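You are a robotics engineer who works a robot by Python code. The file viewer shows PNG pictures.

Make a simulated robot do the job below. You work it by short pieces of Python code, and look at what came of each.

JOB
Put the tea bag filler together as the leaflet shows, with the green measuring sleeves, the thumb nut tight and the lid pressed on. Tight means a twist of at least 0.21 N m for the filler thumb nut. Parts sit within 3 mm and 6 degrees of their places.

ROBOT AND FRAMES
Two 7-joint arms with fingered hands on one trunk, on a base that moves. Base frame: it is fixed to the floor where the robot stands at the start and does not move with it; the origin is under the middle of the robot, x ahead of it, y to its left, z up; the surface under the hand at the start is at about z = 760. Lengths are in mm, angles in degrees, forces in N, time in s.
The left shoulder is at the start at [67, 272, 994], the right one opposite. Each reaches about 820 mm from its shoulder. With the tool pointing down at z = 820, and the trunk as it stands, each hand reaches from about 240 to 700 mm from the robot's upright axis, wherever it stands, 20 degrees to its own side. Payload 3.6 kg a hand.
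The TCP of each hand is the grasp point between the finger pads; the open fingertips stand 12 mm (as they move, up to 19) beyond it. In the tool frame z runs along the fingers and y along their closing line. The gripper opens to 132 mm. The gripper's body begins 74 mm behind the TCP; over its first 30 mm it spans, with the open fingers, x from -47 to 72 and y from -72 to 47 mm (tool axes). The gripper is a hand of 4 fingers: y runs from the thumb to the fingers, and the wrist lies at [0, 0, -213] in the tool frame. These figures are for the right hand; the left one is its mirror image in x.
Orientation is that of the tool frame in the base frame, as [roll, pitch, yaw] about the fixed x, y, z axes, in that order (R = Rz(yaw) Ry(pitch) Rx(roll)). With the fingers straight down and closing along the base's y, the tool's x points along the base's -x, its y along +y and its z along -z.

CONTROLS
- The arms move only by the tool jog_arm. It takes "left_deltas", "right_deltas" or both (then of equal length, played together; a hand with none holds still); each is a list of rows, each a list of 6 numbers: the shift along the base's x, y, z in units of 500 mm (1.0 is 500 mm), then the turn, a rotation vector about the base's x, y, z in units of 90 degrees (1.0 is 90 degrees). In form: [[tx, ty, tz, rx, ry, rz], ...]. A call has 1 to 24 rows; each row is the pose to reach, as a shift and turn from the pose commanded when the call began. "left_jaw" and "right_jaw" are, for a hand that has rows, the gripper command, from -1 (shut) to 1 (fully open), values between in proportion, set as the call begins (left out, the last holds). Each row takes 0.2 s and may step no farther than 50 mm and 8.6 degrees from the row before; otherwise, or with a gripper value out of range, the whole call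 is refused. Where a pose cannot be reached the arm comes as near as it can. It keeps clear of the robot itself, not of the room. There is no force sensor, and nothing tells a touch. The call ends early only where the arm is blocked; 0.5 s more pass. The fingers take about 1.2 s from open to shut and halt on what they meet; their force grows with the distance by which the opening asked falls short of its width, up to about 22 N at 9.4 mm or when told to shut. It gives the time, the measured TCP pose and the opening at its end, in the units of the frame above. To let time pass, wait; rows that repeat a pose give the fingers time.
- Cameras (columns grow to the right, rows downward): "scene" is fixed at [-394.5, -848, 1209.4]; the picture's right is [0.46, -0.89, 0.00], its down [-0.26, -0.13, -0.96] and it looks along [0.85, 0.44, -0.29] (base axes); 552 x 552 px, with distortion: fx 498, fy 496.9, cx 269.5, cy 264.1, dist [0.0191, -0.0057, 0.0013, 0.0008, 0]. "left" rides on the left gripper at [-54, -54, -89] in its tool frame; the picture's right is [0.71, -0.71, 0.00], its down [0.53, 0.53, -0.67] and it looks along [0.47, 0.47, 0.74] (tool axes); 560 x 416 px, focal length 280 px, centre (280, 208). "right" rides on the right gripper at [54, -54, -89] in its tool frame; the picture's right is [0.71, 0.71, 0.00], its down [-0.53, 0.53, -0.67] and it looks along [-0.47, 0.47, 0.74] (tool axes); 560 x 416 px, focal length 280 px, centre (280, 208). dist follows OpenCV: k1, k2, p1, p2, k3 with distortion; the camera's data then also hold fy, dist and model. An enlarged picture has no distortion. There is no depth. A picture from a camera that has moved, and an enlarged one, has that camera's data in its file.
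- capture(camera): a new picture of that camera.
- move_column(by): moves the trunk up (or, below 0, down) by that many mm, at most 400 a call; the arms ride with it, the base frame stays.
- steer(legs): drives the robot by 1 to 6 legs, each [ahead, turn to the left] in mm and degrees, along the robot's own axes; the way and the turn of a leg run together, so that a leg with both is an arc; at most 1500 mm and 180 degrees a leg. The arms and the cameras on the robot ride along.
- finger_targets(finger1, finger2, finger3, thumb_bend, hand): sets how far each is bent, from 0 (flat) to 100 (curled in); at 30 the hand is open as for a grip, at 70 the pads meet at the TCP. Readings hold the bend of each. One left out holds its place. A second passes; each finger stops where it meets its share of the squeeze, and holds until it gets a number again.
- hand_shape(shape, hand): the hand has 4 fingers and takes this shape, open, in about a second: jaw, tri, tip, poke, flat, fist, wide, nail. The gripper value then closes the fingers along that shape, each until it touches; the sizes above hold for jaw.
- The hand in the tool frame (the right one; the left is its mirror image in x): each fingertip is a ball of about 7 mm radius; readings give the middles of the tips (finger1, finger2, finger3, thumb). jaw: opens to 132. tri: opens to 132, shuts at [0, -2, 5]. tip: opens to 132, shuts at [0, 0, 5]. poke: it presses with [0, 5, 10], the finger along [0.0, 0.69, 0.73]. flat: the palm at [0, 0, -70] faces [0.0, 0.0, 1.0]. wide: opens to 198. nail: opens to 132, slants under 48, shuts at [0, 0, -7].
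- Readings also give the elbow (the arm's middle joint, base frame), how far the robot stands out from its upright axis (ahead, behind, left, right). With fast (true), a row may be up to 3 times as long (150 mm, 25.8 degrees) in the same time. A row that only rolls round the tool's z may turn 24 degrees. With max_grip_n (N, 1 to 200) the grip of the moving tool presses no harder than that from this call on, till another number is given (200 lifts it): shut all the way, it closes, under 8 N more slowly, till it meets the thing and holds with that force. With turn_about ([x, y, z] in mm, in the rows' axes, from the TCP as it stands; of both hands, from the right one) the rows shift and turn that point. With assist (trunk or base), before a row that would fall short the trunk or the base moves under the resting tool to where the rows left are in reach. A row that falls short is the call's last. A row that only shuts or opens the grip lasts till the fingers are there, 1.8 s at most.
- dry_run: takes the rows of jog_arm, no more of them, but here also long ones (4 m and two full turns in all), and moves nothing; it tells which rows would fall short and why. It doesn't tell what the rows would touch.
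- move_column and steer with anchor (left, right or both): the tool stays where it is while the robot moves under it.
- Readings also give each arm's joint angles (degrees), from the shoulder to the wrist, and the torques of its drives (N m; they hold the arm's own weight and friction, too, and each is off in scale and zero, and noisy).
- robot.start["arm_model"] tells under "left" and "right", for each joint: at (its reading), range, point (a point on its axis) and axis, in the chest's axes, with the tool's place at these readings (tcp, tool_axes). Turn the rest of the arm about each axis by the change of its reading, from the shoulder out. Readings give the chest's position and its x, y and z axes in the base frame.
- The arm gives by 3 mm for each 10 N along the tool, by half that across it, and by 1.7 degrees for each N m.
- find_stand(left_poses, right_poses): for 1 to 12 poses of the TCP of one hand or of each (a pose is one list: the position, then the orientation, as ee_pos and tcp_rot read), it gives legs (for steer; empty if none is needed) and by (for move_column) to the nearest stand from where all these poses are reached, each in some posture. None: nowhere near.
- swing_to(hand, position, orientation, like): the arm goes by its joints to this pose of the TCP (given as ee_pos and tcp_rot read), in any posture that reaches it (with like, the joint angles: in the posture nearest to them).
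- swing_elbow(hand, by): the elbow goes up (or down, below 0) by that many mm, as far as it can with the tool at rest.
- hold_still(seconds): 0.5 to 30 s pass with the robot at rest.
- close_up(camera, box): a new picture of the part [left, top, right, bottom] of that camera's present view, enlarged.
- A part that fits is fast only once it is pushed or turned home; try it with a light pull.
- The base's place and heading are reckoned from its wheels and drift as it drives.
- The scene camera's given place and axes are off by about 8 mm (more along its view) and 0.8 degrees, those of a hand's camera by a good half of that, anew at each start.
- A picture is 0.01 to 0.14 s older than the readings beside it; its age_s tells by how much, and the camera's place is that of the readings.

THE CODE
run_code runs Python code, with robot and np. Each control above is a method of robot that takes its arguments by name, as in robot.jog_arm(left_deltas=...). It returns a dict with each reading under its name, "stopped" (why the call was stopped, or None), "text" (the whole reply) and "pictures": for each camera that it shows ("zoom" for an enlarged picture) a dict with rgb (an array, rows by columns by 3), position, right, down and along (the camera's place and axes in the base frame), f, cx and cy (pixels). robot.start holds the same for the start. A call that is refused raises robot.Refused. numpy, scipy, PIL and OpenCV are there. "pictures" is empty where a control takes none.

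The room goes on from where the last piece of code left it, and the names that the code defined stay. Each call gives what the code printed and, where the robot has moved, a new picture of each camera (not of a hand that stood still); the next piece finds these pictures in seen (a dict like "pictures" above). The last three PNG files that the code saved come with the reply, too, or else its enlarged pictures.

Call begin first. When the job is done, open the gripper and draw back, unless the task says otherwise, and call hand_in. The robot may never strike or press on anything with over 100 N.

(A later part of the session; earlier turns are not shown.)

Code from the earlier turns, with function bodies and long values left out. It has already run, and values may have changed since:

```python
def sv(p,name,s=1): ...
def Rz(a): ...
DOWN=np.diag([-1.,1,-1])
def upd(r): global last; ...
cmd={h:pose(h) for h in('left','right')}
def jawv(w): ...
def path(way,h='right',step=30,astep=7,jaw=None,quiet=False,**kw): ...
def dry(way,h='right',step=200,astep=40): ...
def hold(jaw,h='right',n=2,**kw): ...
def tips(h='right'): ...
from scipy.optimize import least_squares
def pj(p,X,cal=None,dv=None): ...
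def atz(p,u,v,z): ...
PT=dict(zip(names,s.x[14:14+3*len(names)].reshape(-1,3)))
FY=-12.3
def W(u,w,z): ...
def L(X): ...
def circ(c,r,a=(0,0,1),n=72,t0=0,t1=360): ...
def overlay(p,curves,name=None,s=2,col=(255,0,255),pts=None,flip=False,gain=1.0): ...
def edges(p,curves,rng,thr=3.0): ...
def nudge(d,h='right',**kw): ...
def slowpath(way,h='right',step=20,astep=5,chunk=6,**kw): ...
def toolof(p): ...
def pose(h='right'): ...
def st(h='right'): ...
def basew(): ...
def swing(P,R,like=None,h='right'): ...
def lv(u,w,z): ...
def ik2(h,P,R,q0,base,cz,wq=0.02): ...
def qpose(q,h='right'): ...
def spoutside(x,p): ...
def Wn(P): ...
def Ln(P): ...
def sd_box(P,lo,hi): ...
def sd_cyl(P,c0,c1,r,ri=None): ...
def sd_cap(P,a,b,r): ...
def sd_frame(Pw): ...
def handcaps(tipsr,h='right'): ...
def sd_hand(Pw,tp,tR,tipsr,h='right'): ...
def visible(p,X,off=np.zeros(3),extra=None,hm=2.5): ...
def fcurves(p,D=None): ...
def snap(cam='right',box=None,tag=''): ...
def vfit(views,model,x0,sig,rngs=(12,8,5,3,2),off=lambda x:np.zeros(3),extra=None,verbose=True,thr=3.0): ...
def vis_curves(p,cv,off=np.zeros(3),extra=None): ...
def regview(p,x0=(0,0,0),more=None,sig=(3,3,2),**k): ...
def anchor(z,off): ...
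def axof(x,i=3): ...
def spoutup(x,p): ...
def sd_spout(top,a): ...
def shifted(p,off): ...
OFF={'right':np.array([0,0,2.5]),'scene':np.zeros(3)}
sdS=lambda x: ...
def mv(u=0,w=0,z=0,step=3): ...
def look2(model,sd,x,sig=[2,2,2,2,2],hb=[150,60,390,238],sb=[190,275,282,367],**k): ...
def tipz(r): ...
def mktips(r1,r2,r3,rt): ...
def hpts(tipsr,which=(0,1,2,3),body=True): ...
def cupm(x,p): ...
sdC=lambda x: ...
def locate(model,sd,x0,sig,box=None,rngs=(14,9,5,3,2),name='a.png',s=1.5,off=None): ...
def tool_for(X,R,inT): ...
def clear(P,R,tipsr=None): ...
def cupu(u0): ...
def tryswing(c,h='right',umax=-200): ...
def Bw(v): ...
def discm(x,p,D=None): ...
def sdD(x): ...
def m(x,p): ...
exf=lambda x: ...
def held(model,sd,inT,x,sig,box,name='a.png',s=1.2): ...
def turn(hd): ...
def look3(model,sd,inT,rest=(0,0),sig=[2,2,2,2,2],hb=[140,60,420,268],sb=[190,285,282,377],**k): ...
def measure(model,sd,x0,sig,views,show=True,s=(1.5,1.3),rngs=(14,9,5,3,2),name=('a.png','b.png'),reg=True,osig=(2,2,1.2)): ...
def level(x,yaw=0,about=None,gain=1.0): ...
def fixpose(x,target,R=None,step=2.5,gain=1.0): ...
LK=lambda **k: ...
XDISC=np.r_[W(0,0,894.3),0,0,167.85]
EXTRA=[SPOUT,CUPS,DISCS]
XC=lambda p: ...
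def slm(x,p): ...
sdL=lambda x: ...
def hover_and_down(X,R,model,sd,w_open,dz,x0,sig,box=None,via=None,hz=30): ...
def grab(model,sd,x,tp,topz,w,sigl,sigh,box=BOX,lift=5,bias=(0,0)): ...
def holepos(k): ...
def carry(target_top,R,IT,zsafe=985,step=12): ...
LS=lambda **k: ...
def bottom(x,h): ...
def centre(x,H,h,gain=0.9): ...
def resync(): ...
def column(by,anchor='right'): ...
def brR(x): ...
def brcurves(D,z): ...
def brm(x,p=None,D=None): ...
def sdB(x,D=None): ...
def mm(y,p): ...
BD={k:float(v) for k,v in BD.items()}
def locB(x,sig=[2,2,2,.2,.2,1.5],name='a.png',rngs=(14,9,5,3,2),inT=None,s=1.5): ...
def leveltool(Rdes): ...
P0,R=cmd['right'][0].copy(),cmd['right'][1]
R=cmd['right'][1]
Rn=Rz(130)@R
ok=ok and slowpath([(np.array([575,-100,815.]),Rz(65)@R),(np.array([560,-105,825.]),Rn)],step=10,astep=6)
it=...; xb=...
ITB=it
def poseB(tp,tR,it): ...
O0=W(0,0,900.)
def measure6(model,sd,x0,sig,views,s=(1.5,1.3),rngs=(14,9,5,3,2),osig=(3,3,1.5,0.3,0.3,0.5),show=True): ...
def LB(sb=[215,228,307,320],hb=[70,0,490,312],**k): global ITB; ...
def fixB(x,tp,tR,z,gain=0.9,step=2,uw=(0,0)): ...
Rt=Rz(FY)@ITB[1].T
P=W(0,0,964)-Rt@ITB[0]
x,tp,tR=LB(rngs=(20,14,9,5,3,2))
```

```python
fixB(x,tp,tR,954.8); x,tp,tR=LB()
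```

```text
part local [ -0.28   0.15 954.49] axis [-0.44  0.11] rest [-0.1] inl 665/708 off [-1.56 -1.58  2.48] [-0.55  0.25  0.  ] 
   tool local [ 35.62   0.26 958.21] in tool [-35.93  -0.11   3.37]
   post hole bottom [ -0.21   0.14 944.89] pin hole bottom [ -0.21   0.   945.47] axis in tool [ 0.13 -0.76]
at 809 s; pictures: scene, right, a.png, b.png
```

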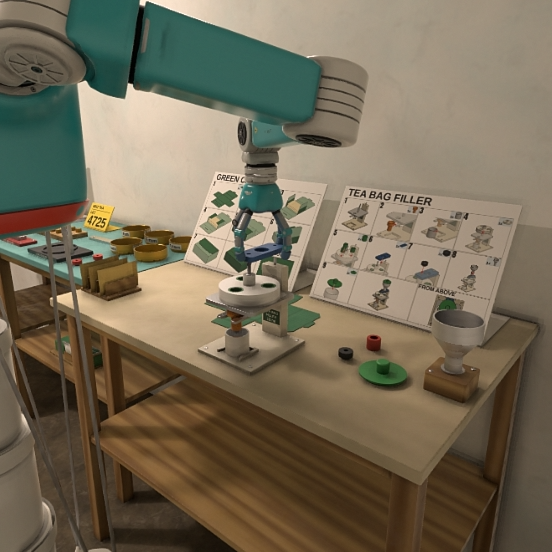

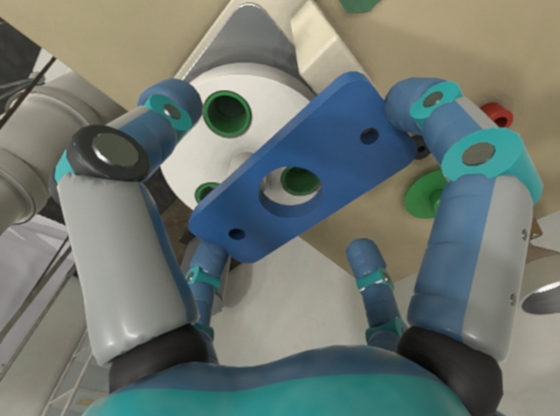

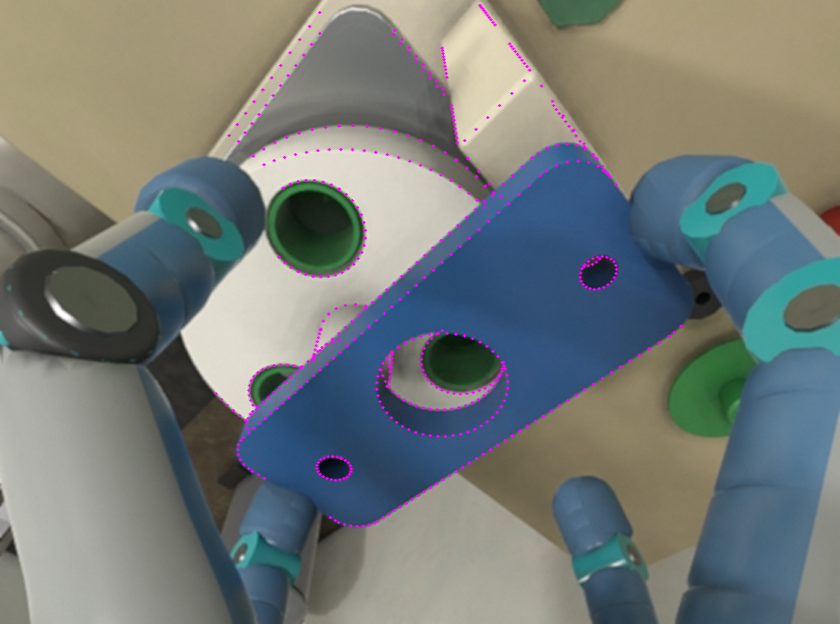

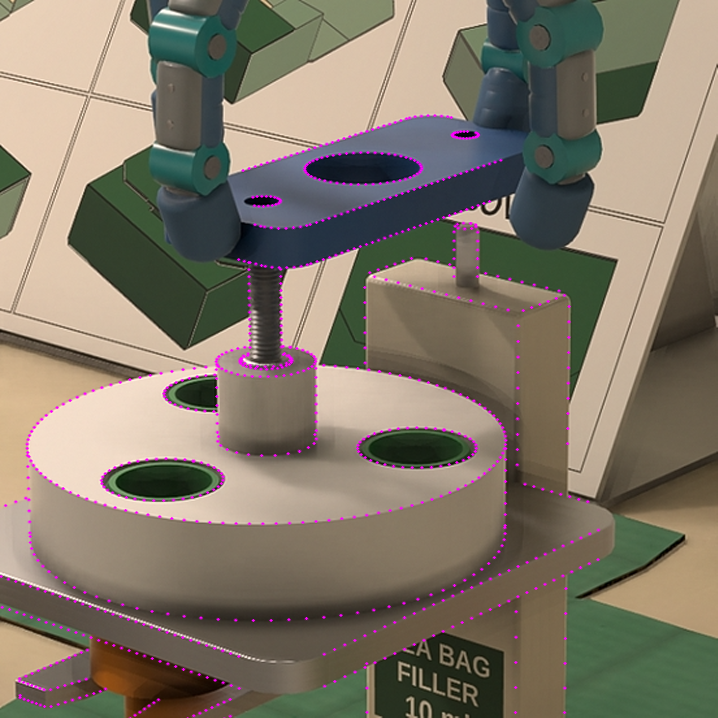

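```python
fixB(x,tp,tR,x[2]); mv(z=-4.5,step=1); x,tp,tR=LB()
```

```text
part local [ -0.1   -0.51 950.21] axis [ 0.16 -1.17] rest [0.2] inl 657/706 off [-0.74 -0.52  2.17] [-0.45  0.24  0.01] 
   tool local [ 35.8   -0.24 953.53] in tool [-35.9   -0.15   3.33]
   post hole bottom [ -0.12  -0.32 940.61] pin hole bottom [ -0.12  -0.04 940.41] axis in tool [0.13 0.46]
at 811 s; pictures: scene, right, a.png, b.png
```

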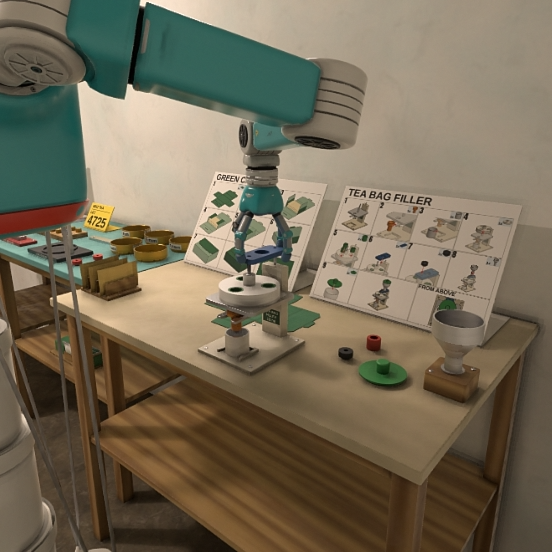

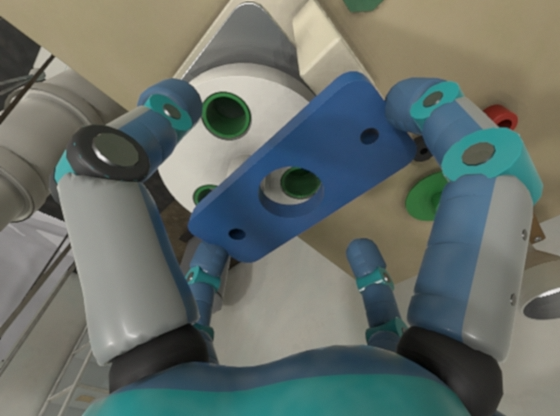

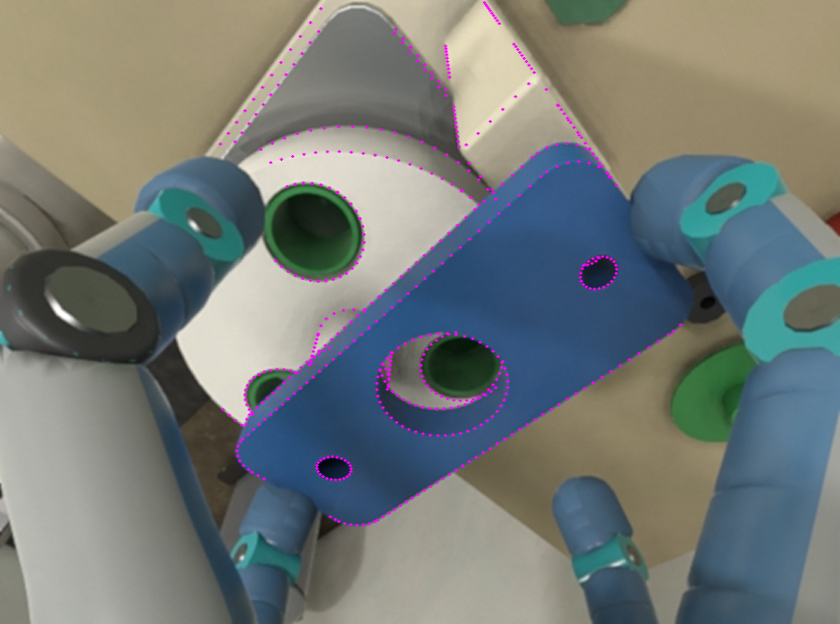

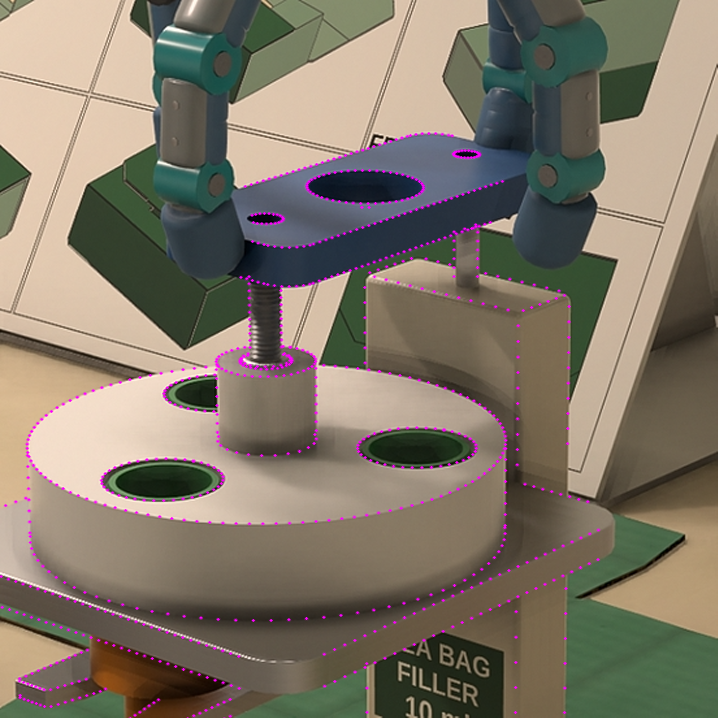

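```python
mv(w=0.3,z=-7,step=1.2); x,tp,tR=LB()
```

```text
part local [  0.71   0.01 943.01] axis [ 0.22 -0.01] rest [0.37] inl 621/695 off [ 1.29 -0.94  1.47] [ 0.   -0.47  0.04] 
   tool local [ 36.55   0.24 945.99] in tool [-35.81  -0.23   3.23]
   post hole bottom [  0.67   0.01 933.41] pin hole bottom [  0.67   0.5  933.12] axis in tool [-0.17 -0.07]
at 812 s; pictures: scene, right, a.png, b.png
```

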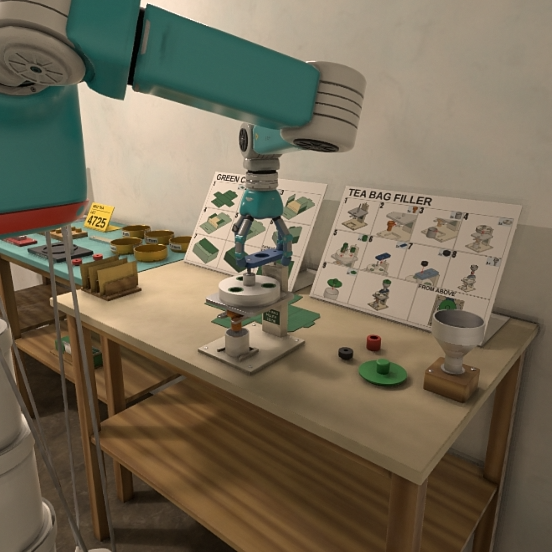

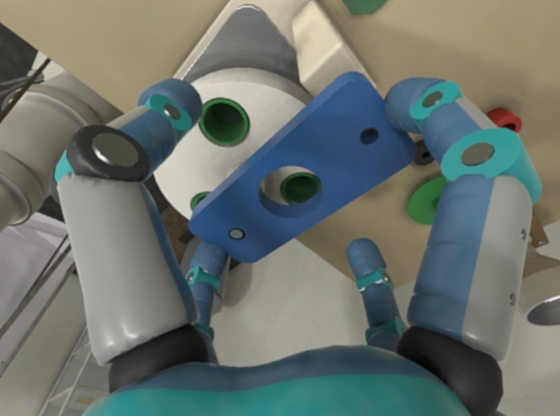

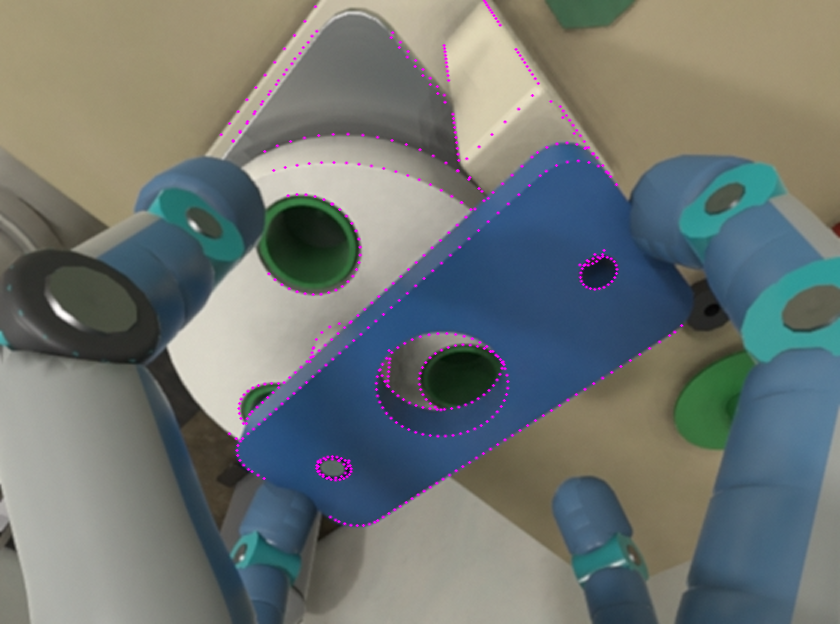

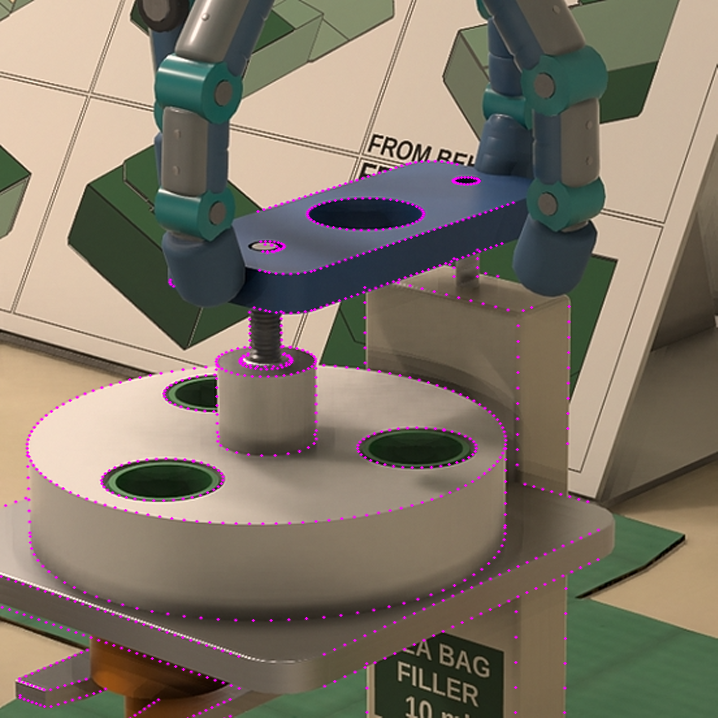

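```python
fixB(x,tp,tR,x[2],gain=0.7); mv(z=-4.5,step=1); x,tp,tR=LB()
```

```text
part local [  0.04   0.75 939.32] axis [-0.01  2.39] rest [0.34] inl 612/675 off [-0.36  0.51  2.85] [ 0.13 -0.16 -0.13] 
   tool local [ 35.75   1.07 942.58] in tool [-35.7   -0.16   3.39]
   post hole bottom [  0.04   0.35 929.73] pin hole bottom [  0.04   0.81 929.73] axis in tool [-0.18 -2.35]
at 814 s; pictures: scene, right, a.png, b.png
```

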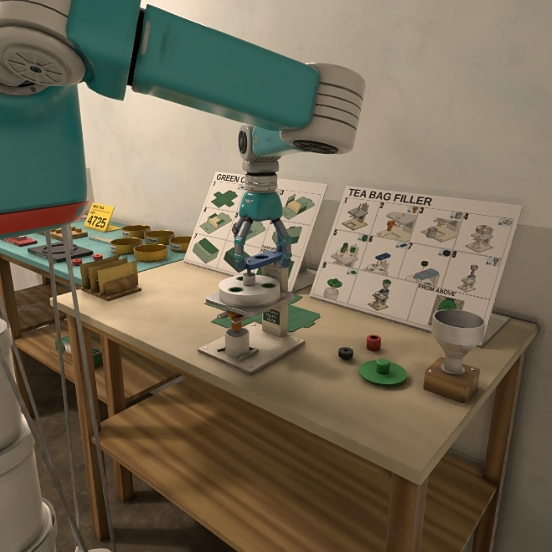

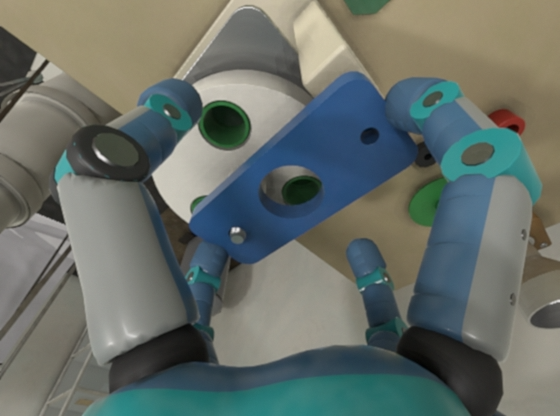

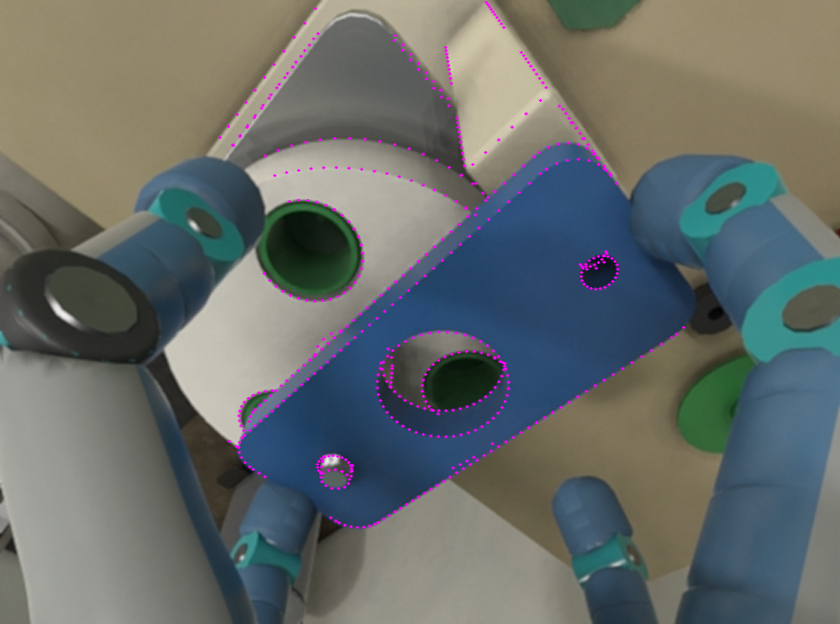

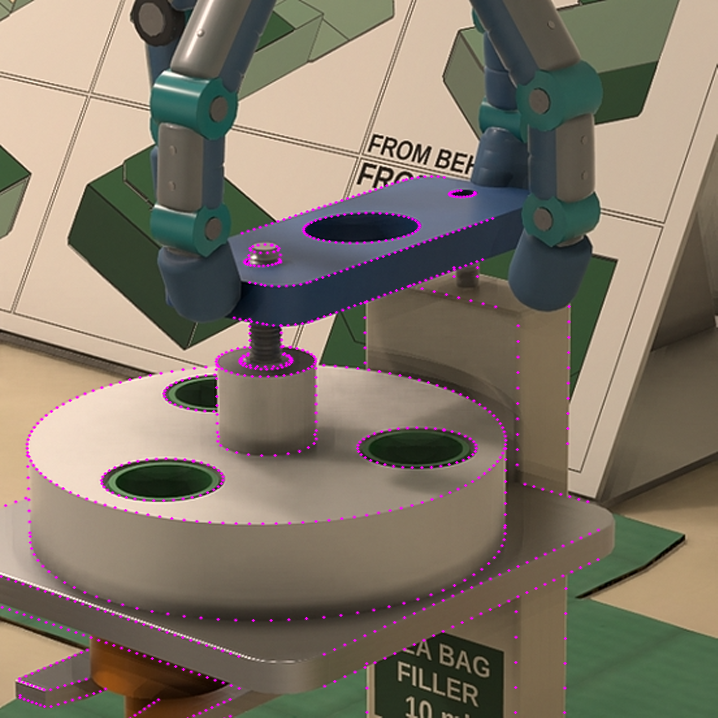

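```python
mv(w=-1.0); mv(z=-4,step=1); x,tp,tR=LB()
```

```text
part local [  0.06  -0.23 935.48] axis [ 0.17 -0.71] rest [0.19] inl 632/684 off [ 0.49 -1.54  1.54] [-0.46  0.2  -0.04] 
   tool local [ 35.75  -0.04 938.94] in tool [-35.69  -0.24   3.48]
   post hole bottom [  0.03  -0.11 925.88] pin hole bottom [  0.03   0.15 925.65] axis in tool [0.14 0.04]
at 816 s; pictures: scene, right, a.png, b.png
```

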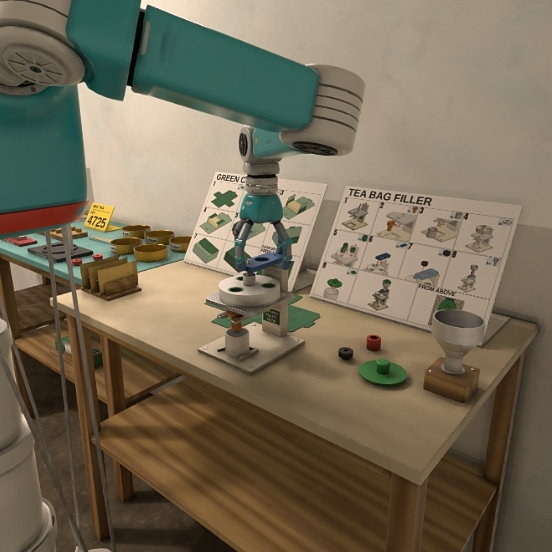

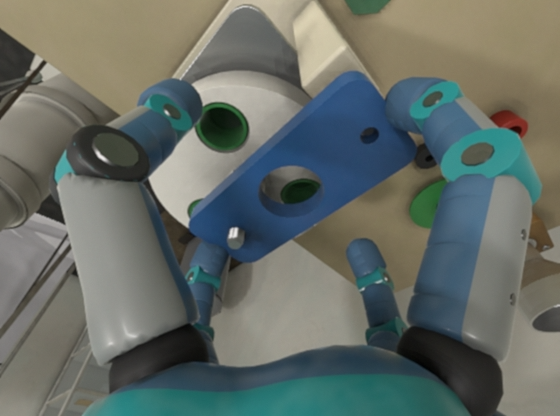

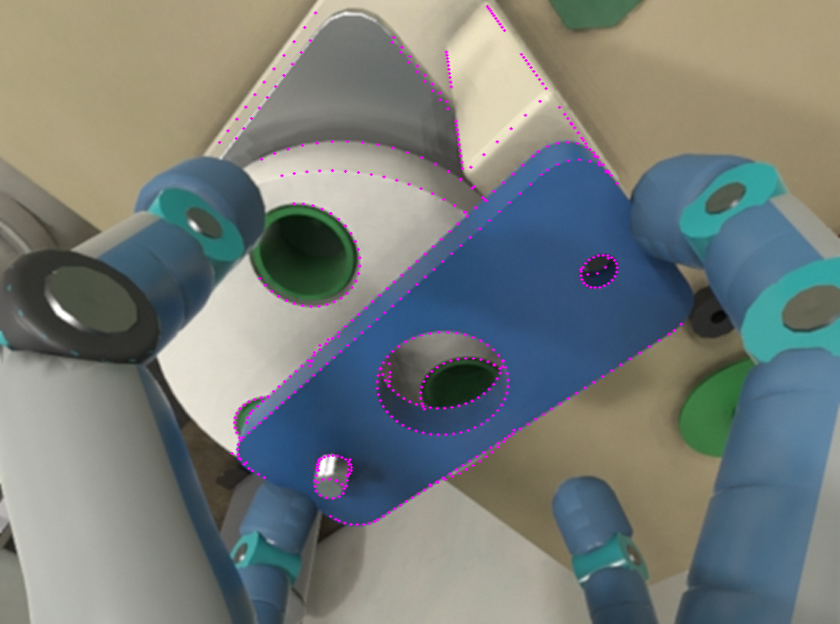

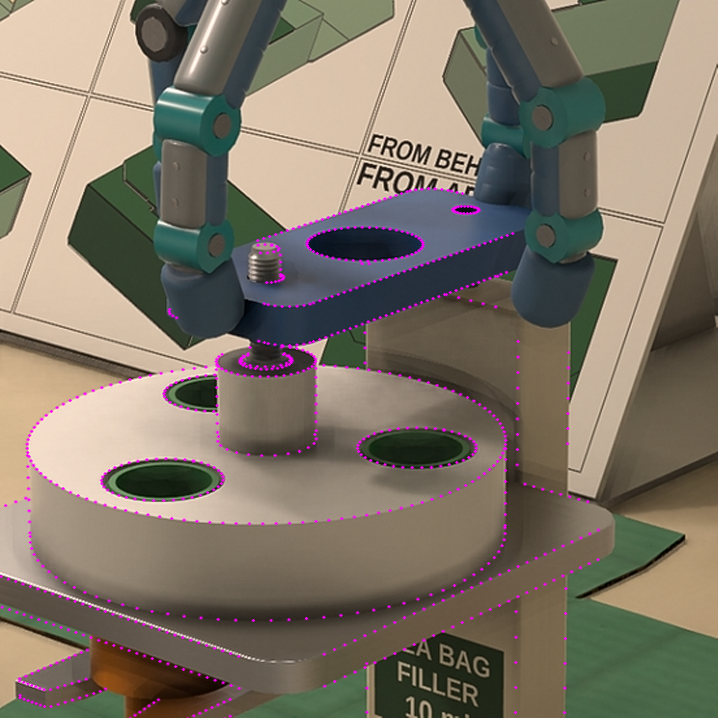

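```python
mv(z=-5,step=1.2); x,tp,tR=LB(show=False)
mv(u=-L(x[:3])[0]*.7,w=-L(tp)[1]*.7,z=925.0-x[2],step=1); x,tp,tR=LB()
```

```text
part local [  0.22  -0.23 930.24] axis [ 0.29 -0.56] rest [0.17] inl 608/669 off [-0.28 -1.05  2.18] [ 0.03 -0.35  0.08] 
   tool local [ 35.94  -0.18 933.37] in tool [-35.68  -0.32   3.42]
   post hole bottom [  0.18  -0.14 920.64] pin hole bottom [  0.18   0.09 920.25] axis in tool [-0.17  0.53]
part local [  0.17  -0.26 925.04] axis [ 0.01 -0.34] rest [0.43] inl 585/658 off [ 0.61 -0.83  2.43] [ 0.14 -0.3  -0.13] 
   tool local [ 35.92   0.16 928.28] in tool [-35.73  -0.09   3.46]
   post hole bottom [  0.17  -0.2  915.44] pin hole bottom [  0.17   0.38 915.43] axis in tool [-0.35  0.35]
at 819 s; pictures: scene, right, a.png, b.png
```

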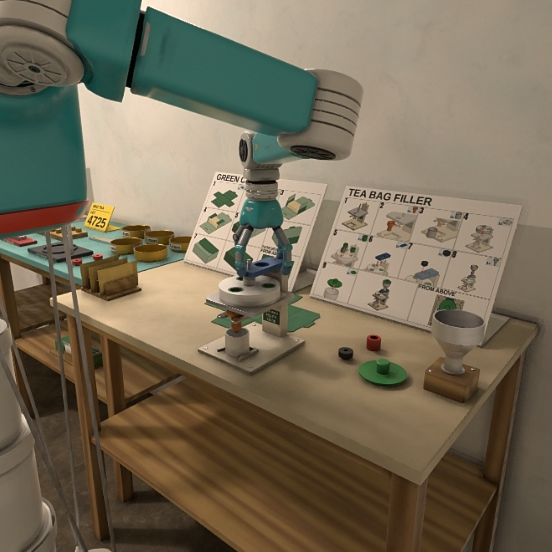

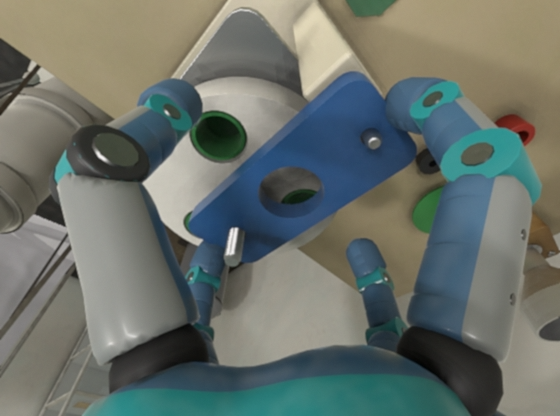

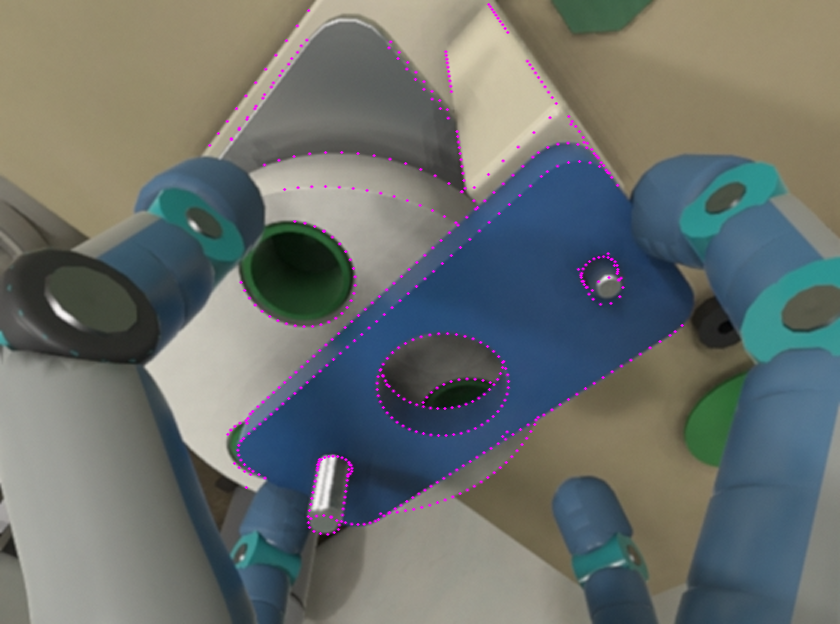

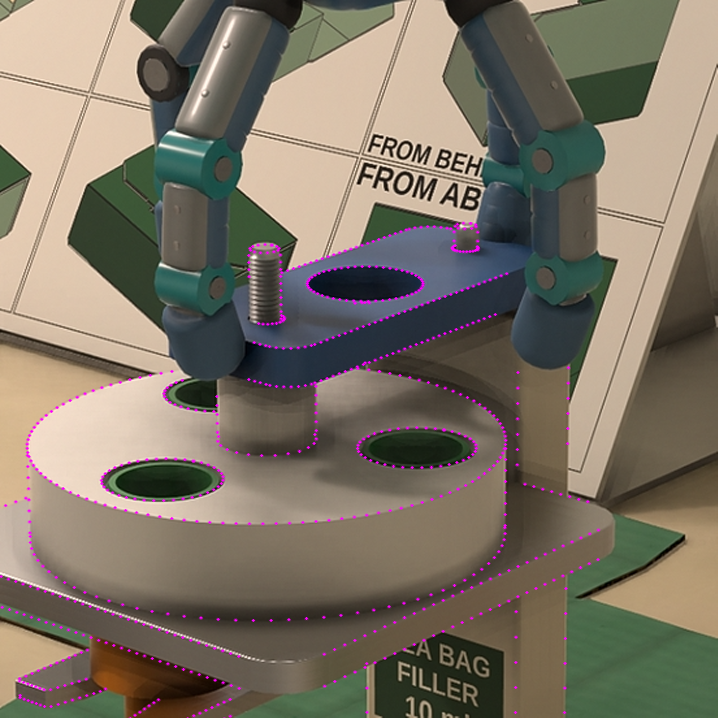

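```python
mv(z=-0.4); hold(jawv(116)); upd(robot.hold_still(seconds=0.7)); tips()
mv(z=45,step=6)
vs=[snap('right',[70,0,490,312]),snap('scene',[215,228,307,320])]
xB,tp,tR=measure6(brm,sdB,x,[2,2,2,2,2,1.5],vs)
```

```text
jaw w 115.2 bend [35.0, 35.0, 35.0, 35.0] tips [[64.1, 0.0, 6.3], [-0.1, 63.9, 4.9], [-64.8, -0.3, 4.7], [-0.7, -65.1, 4.6]]
part local [ -0.32  -0.25 925.02] axis [-0.21 -0.4 ] rest [-0.07] inl 824/926 off [-0.08  0.67  1.63] [-0.15 -0.01  0.31] 
   tool local [ 34.99  -0.3  971.49] in tool [-35.16  -0.1   46.58]
at 825 s; pictures: scene, right, a.png, b.png
```

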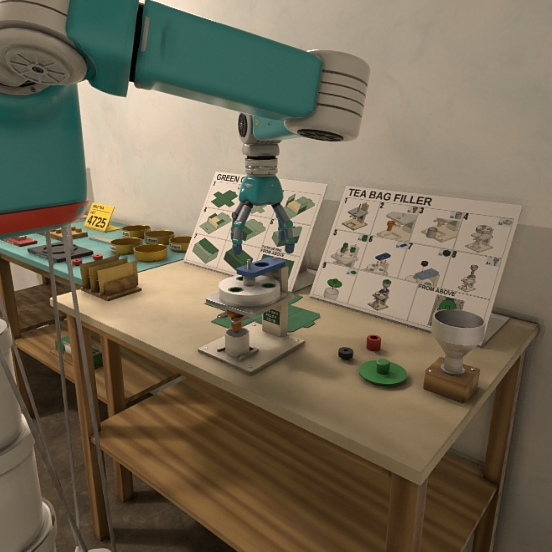

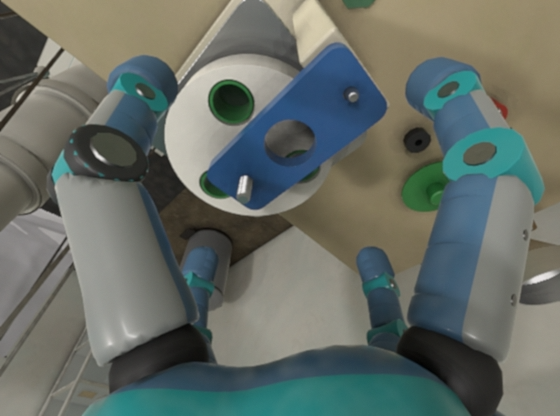

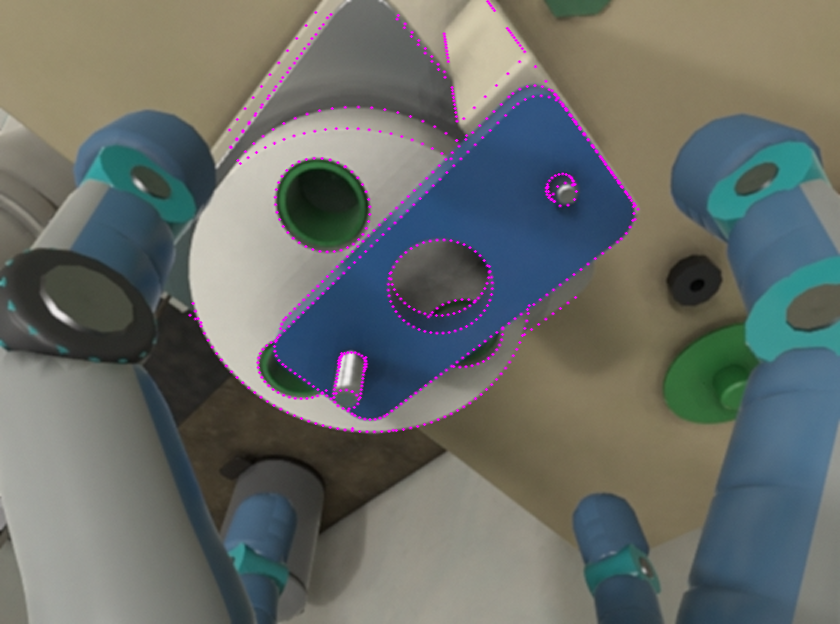

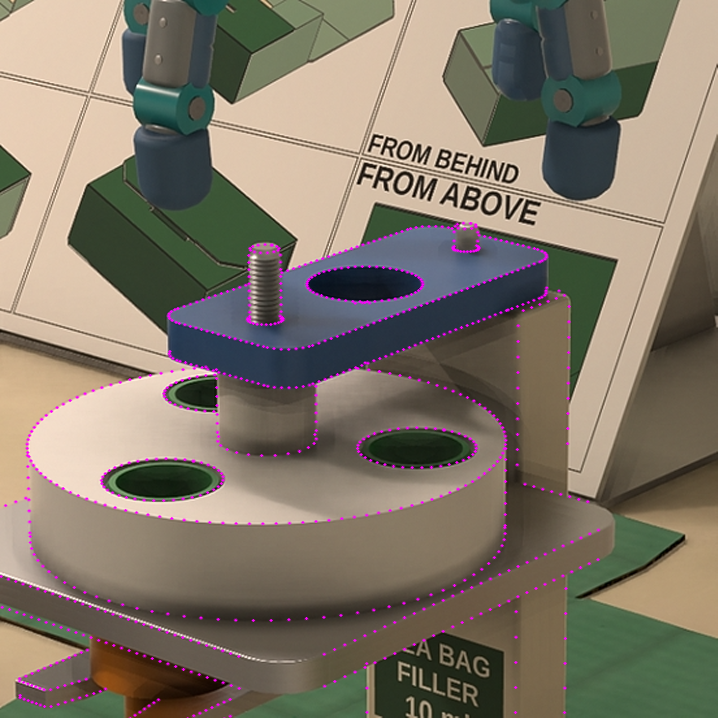

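```python
XB=np.r_[W(0,0,925.0),0,0,FY]
XC=lambda p:discm(XDISC,p)+brm(XB)
EXTRA=EXTRA[:3]+[sdB(XB)]
N0=PT['nut'].copy(); Rn=Rz(202)@DOWN
dry([(np.r_[N0[:2],990],Rn),(N0+[0,0,-3],Rn)])
slowpath([(np.r_[cmd['right'][0][:2],990],cmd['right'][1]),(np.r_[N0[:2]+[0,-10],990],Rn),(N0+[0,-5,100],Rn),(N0+[0,0,30],Rn)],step=12,jaw=jawv(46)); leveltool(Rn)
zn=snap('right',[210,100,360,212]); sv(zn,'a.png',1.6)
sn=snap('scene',[320,325,370,375]); sv(sn,'b.png',1.2)
```

```text
every row is in reach
right fingertips at the last pose, as now bent (base frame): [[480.0, -571.0, 767.0], [445.0, -654.0, 768.0], [361.0, -619.0, 768.0], [397.0, -534.0, 768.0]]
right t 835.4 world [ 425.54 -590.42  806.5 ] local [  89.12 -165.59  806.5 ] rpy [-179.8     0.2    21.63] w 46.9 q [52.3, 42.6, -73.4, 56.4, -101.6, 62.8, -99.7] stop None
at 836 s; pictures: scene, right, a.png, b.png
```

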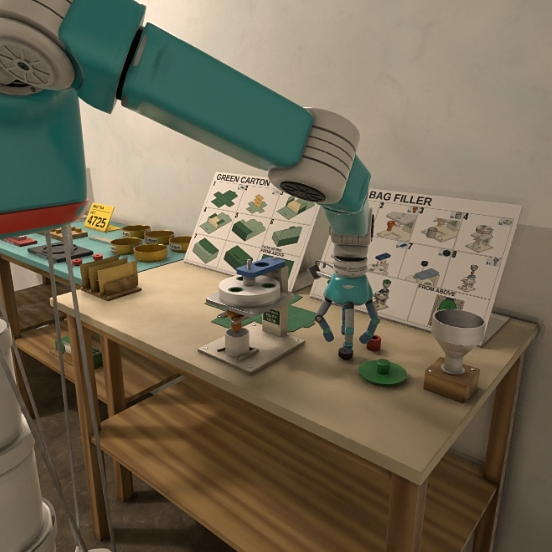

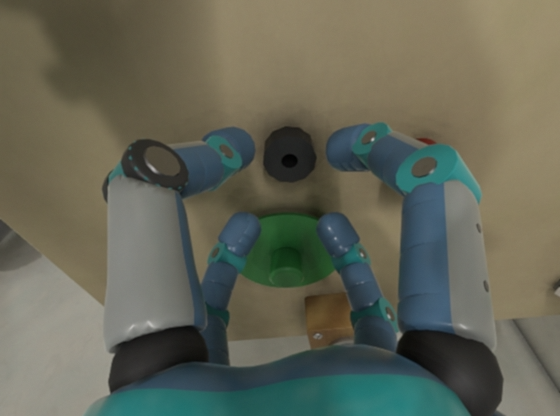

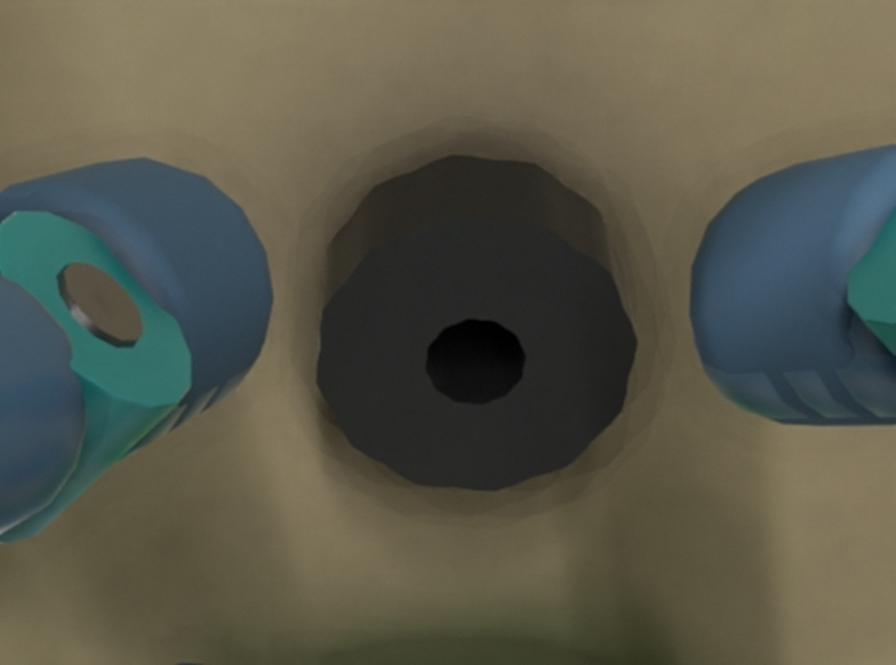

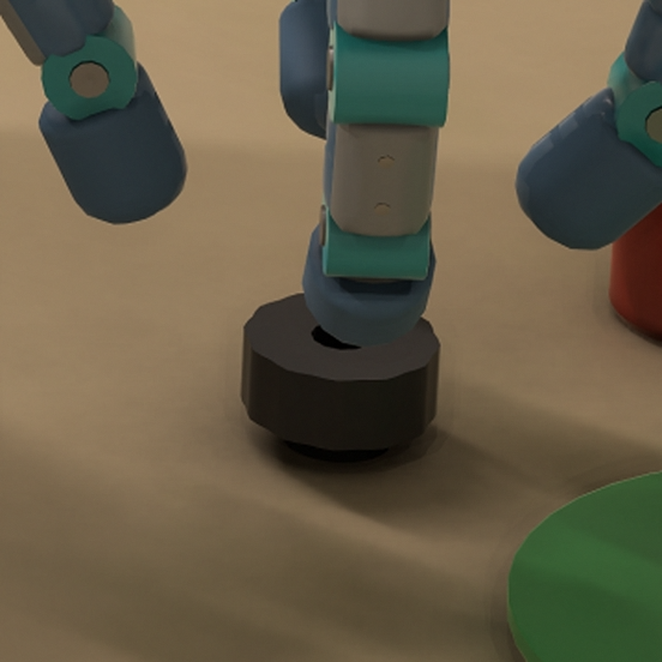

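```python
ND=dict(R=14.0,Rv=13.3,r=4.25,hb=11.,h=15.7,rb=9.)
def nutm(x,p=None,D=None):
    D=D or ND; R=brR(x); c=np.array(x[:3]); C=[]
    for z in(0,-D['hb']):
        for k in range(24):
            a0,a1=np.radians([15*k,15*k+15]); r0,r1=(D['R'],D['Rv']) if k%2==0 else (D['Rv'],D['R'])
            A=np.array([r0*np.cos(a0),r0*np.sin(a0),z]);B=np.array([r1*np.cos(a1),r1*np.sin(a1),z])
            C.append(np.array([A+(B-A)*t for t in(.2,.5,.8)])@R.T+c)
    C.append(circ(c,D['r'],R[:,2],n=36)); C.append(circ(c-D['h']*R[:,2],D['rb'],R[:,2],n=36))
    return C
def sdN(x):
    c=np.array(x[:3]);a=axof(x); return lambda P:np.minimum(sd_cyl(P,c,c-ND['hb']*a,13.2),sd_cyl(P,c,c-ND['h']*a,ND['rb']))
zs=shifted(zn,OFF['right']); c0=atz(zs,475/1.6,362/1.6,774.7); v=atz(zs,636/1.6,343/1.6,774.7)-c0; ph=np.degrees(np.arctan2(v[1],v[0])); print(c0,np.linalg.norm(v),ph)
nk=['R','Rv','r','hb']
def ND_(y): D=dict(ND); D.update(zip(nk,y[6:])); return D
y=vfit([zs],lambda y,p:nutm(y[:6],p,ND_(y)),np.r_[c0,0,0,ph,[ND[k] for k in nk]],[2,2,0.05,.2,.2,4,1,1,1,1],rngs=(9,5,3,2),extra=lambda y:[sdN(y[:6])],thr=1.5)
overlay(zs,vis_curves(zs,nutm(y[:6],zs,ND_(y)),extra=[sdN(y[:6])]),'a.png',s=1.6); print(toolof(zs)[0])
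```

```text
[ 426.36 -589.53  774.7 ] 13.812557463685373 -14.906693109824417
vfit [ 426.37 -589.63  774.7    -0.08   -0.    -14.03   14.02   13.47    4.2    10.92] inl 119/120 med 0.23
[ 425.32 -589.59  805.23]
at 836 s; pictures: a.png
```

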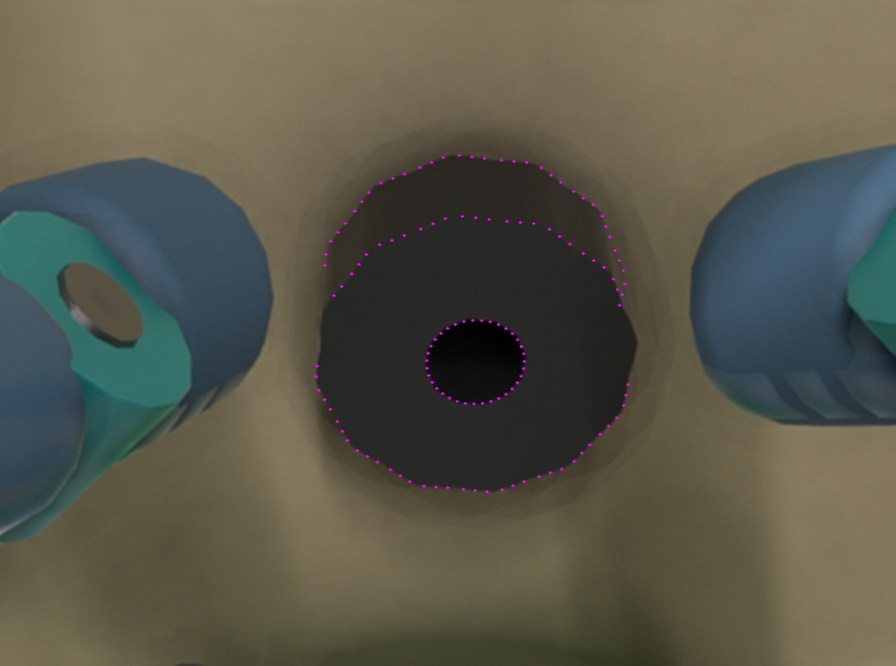

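```python
ND=ND_(y); xn=y[:6].copy()
Rn=Rz(211)@DOWN; path([(cmd['right'][0].copy(),Rn)],quiet=True,jaw=jawv(42)); leveltool(Rn)
NB=[200,125,380,259]
def locN(x,sig=[2,2,2,.2,.2,3],name='a.png',rngs=(14,9,5,3,2),inT=None,s=1.5,box=None):
    z=snap('right',box or NB); zs=shifted(z,OFF['right']); tp,tR=toolof(zs); x0=np.array(x,float) if inT is None else poseB(tp,tR,inT)
    x=vfit([zs],nutm,x0,sig,rngs=rngs,extra=lambda x:[sdN(x)]+EXTRA,thr=1.5); Rr=brR(x)
    it=(tR.T@(x[:3]-tp),tR.T@Rr)
    print('  in tool',it[0],'axis in tool',it[1][:2,2]*57.3,'dir in tool',np.degrees(np.arctan2(it[1][1,0],it[1][0,0]))%30)
    if name: overlay(zs,vis_curves(zs,nutm(x),extra=[sdN(x)]+EXTRA),name,s=s)
    return x,tp,it
xn,tp,it=locN(xn,name=None,box=[200,100,380,234])
b=Rn@[-0.4,0.6,0]
nudge(xn[:3]-b+[0,0,5]-tp,step=5); xn,tp,it=locN(xn,name=None,rngs=(20,14,9,5,3,2))
nudge(xn[:3]-b+[0,0,-2.2]-tp,step=2); xn,tp,it=locN(xn,rngs=(20,14,9,5,3,2)); st(); tips()
sv(snap('scene',[320,325,370,375]),'b.png',1.2)
```

```text
vfit [ 427.99 -589.95  774.13   -0.07   -0.12  -13.84] inl 106/107 med 0.24
  in tool [ 0.47  0.25 30.19] axis in tool [-0.3   0.07] dir in tool 14.515306250851388
vfit [ 425.31 -590.12  774.14   -0.13   -0.09  -13.7 ] inl 133/138 med 0.24
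  in tool [-0.79  1.13  4.58] axis in tool [-0.41  0.05] dir in tool 14.409478352409884
vfit [ 427.09 -589.69  774.04   -0.17   -0.07  -13.72] inl 136/143 med 0.24
  in tool [ 0.2   0.22 -1.63] axis in tool [-0.42  0.02] dir in tool 14.327684367043176
right t 840.1 world [ 425.94 -590.52  774.5 ] local [  89.53 -165.6   774.5 ] rpy [179.9    0.1   30.63] w 42.1 q [51.2, 37.5, -74.3, 47.6, -101.0, 59.5, -112.7] stop None
jaw w 42.1 bend [57.0, 58.0, 58.0, 57.0] tips [[27.9, -0.5, 4.7], [0.5, 27.2, 4.9], [-27.7, 0.1, 5.5], [0.4, -27.7, 4.8]]
at 840 s; pictures: scene, right, a.png, b.png
```

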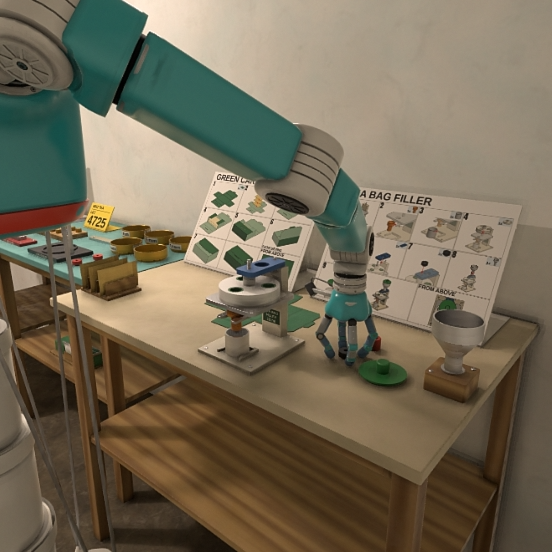

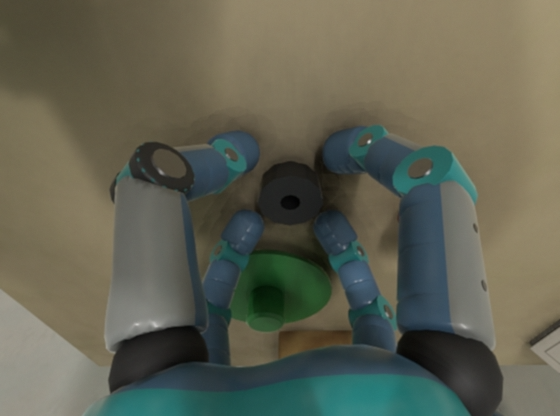

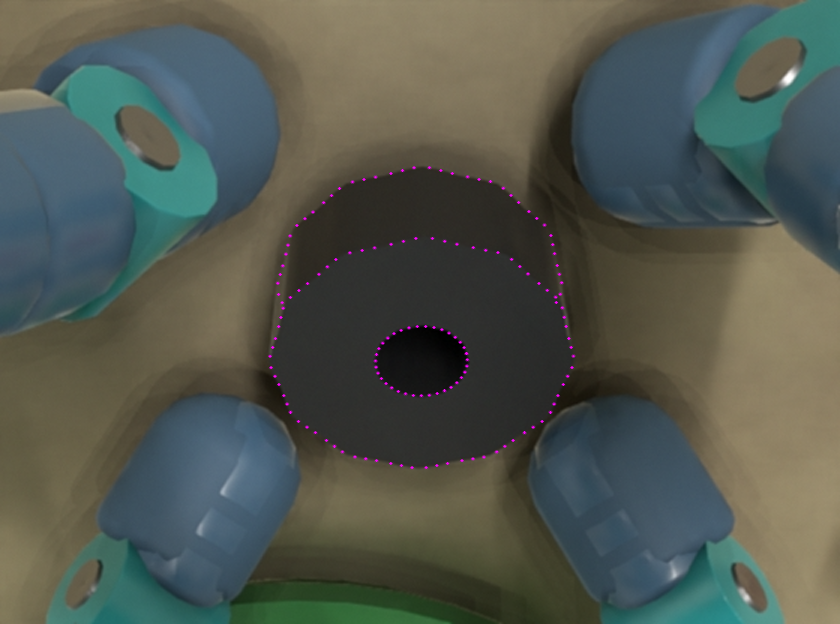

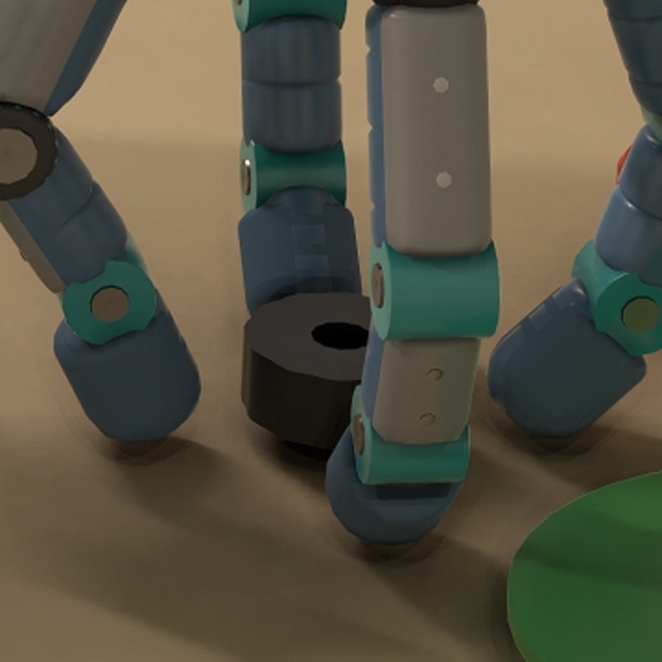

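```python
nudge([0,0,-0.5]); hold(jawv(22.5)); upd(robot.hold_still(seconds=0.7)); tips(); xn,tp,it=locN(xn,sig=[2,2,2,2,2,3],name=None)
nudge([0,0,6],step=1.5); P0,R=cmd['right'][0].copy(),cmd['right'][1]
path([(P0+[5,0,3],R),(P0+[0,5,0],R),(P0+[0,-3,8],R),(P0,R)],step=30,quiet=True); upd(robot.hold_still(seconds=4)); tips()
xn,tp,it=locN(xn,sig=[2,2,2,2,2,3],inT=it); st()
sv(snap('scene',[320,325,370,375]),'b.png',1.2)
```

```text
jaw w 26.1 bend [63.0, 63.0, 64.0, 63.0] tips [[20.0, -0.1, 3.5], [0.9, 18.9, 5.2], [-18.6, -0.5, 4.0], [-0.2, -17.4, 5.1]]
vfit [ 426.99 -590.41  775.54    0.05    1.4   -14.66] inl 99/102 med 0.23
  in tool [ 0.61  1.77 -3.62] axis in tool [ 0.45 -1.09] dir in tool 15.247992859949811
jaw w 26.4 bend [63.0, 63.0, 64.0, 63.0] tips [[18.7, -0.5, 3.9], [0.3, 20.3, 4.0], [-18.6, -0.5, 4.0], [-0.1, -16.4, 3.6]]
vfit [ 426.79 -590.72  780.64    0.14    0.63  -15.18] inl 94/96 med 0.24
  in tool [ 0.15  2.15 -3.68] axis in tool [ 0.18 -0.4 ] dir in tool 15.816723291163811
right t 848.9 world [ 426.54 -589.92  778.6 ] local [  89.99 -164.89  778.6 ] rpy [179.9    0.2   30.63] w 26.4 q [51.5, 38.3, -74.5, 49.1, -101.0, 60.0, -111.8] stop None
at 849 s; pictures: scene, right, a.png, b.png
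```

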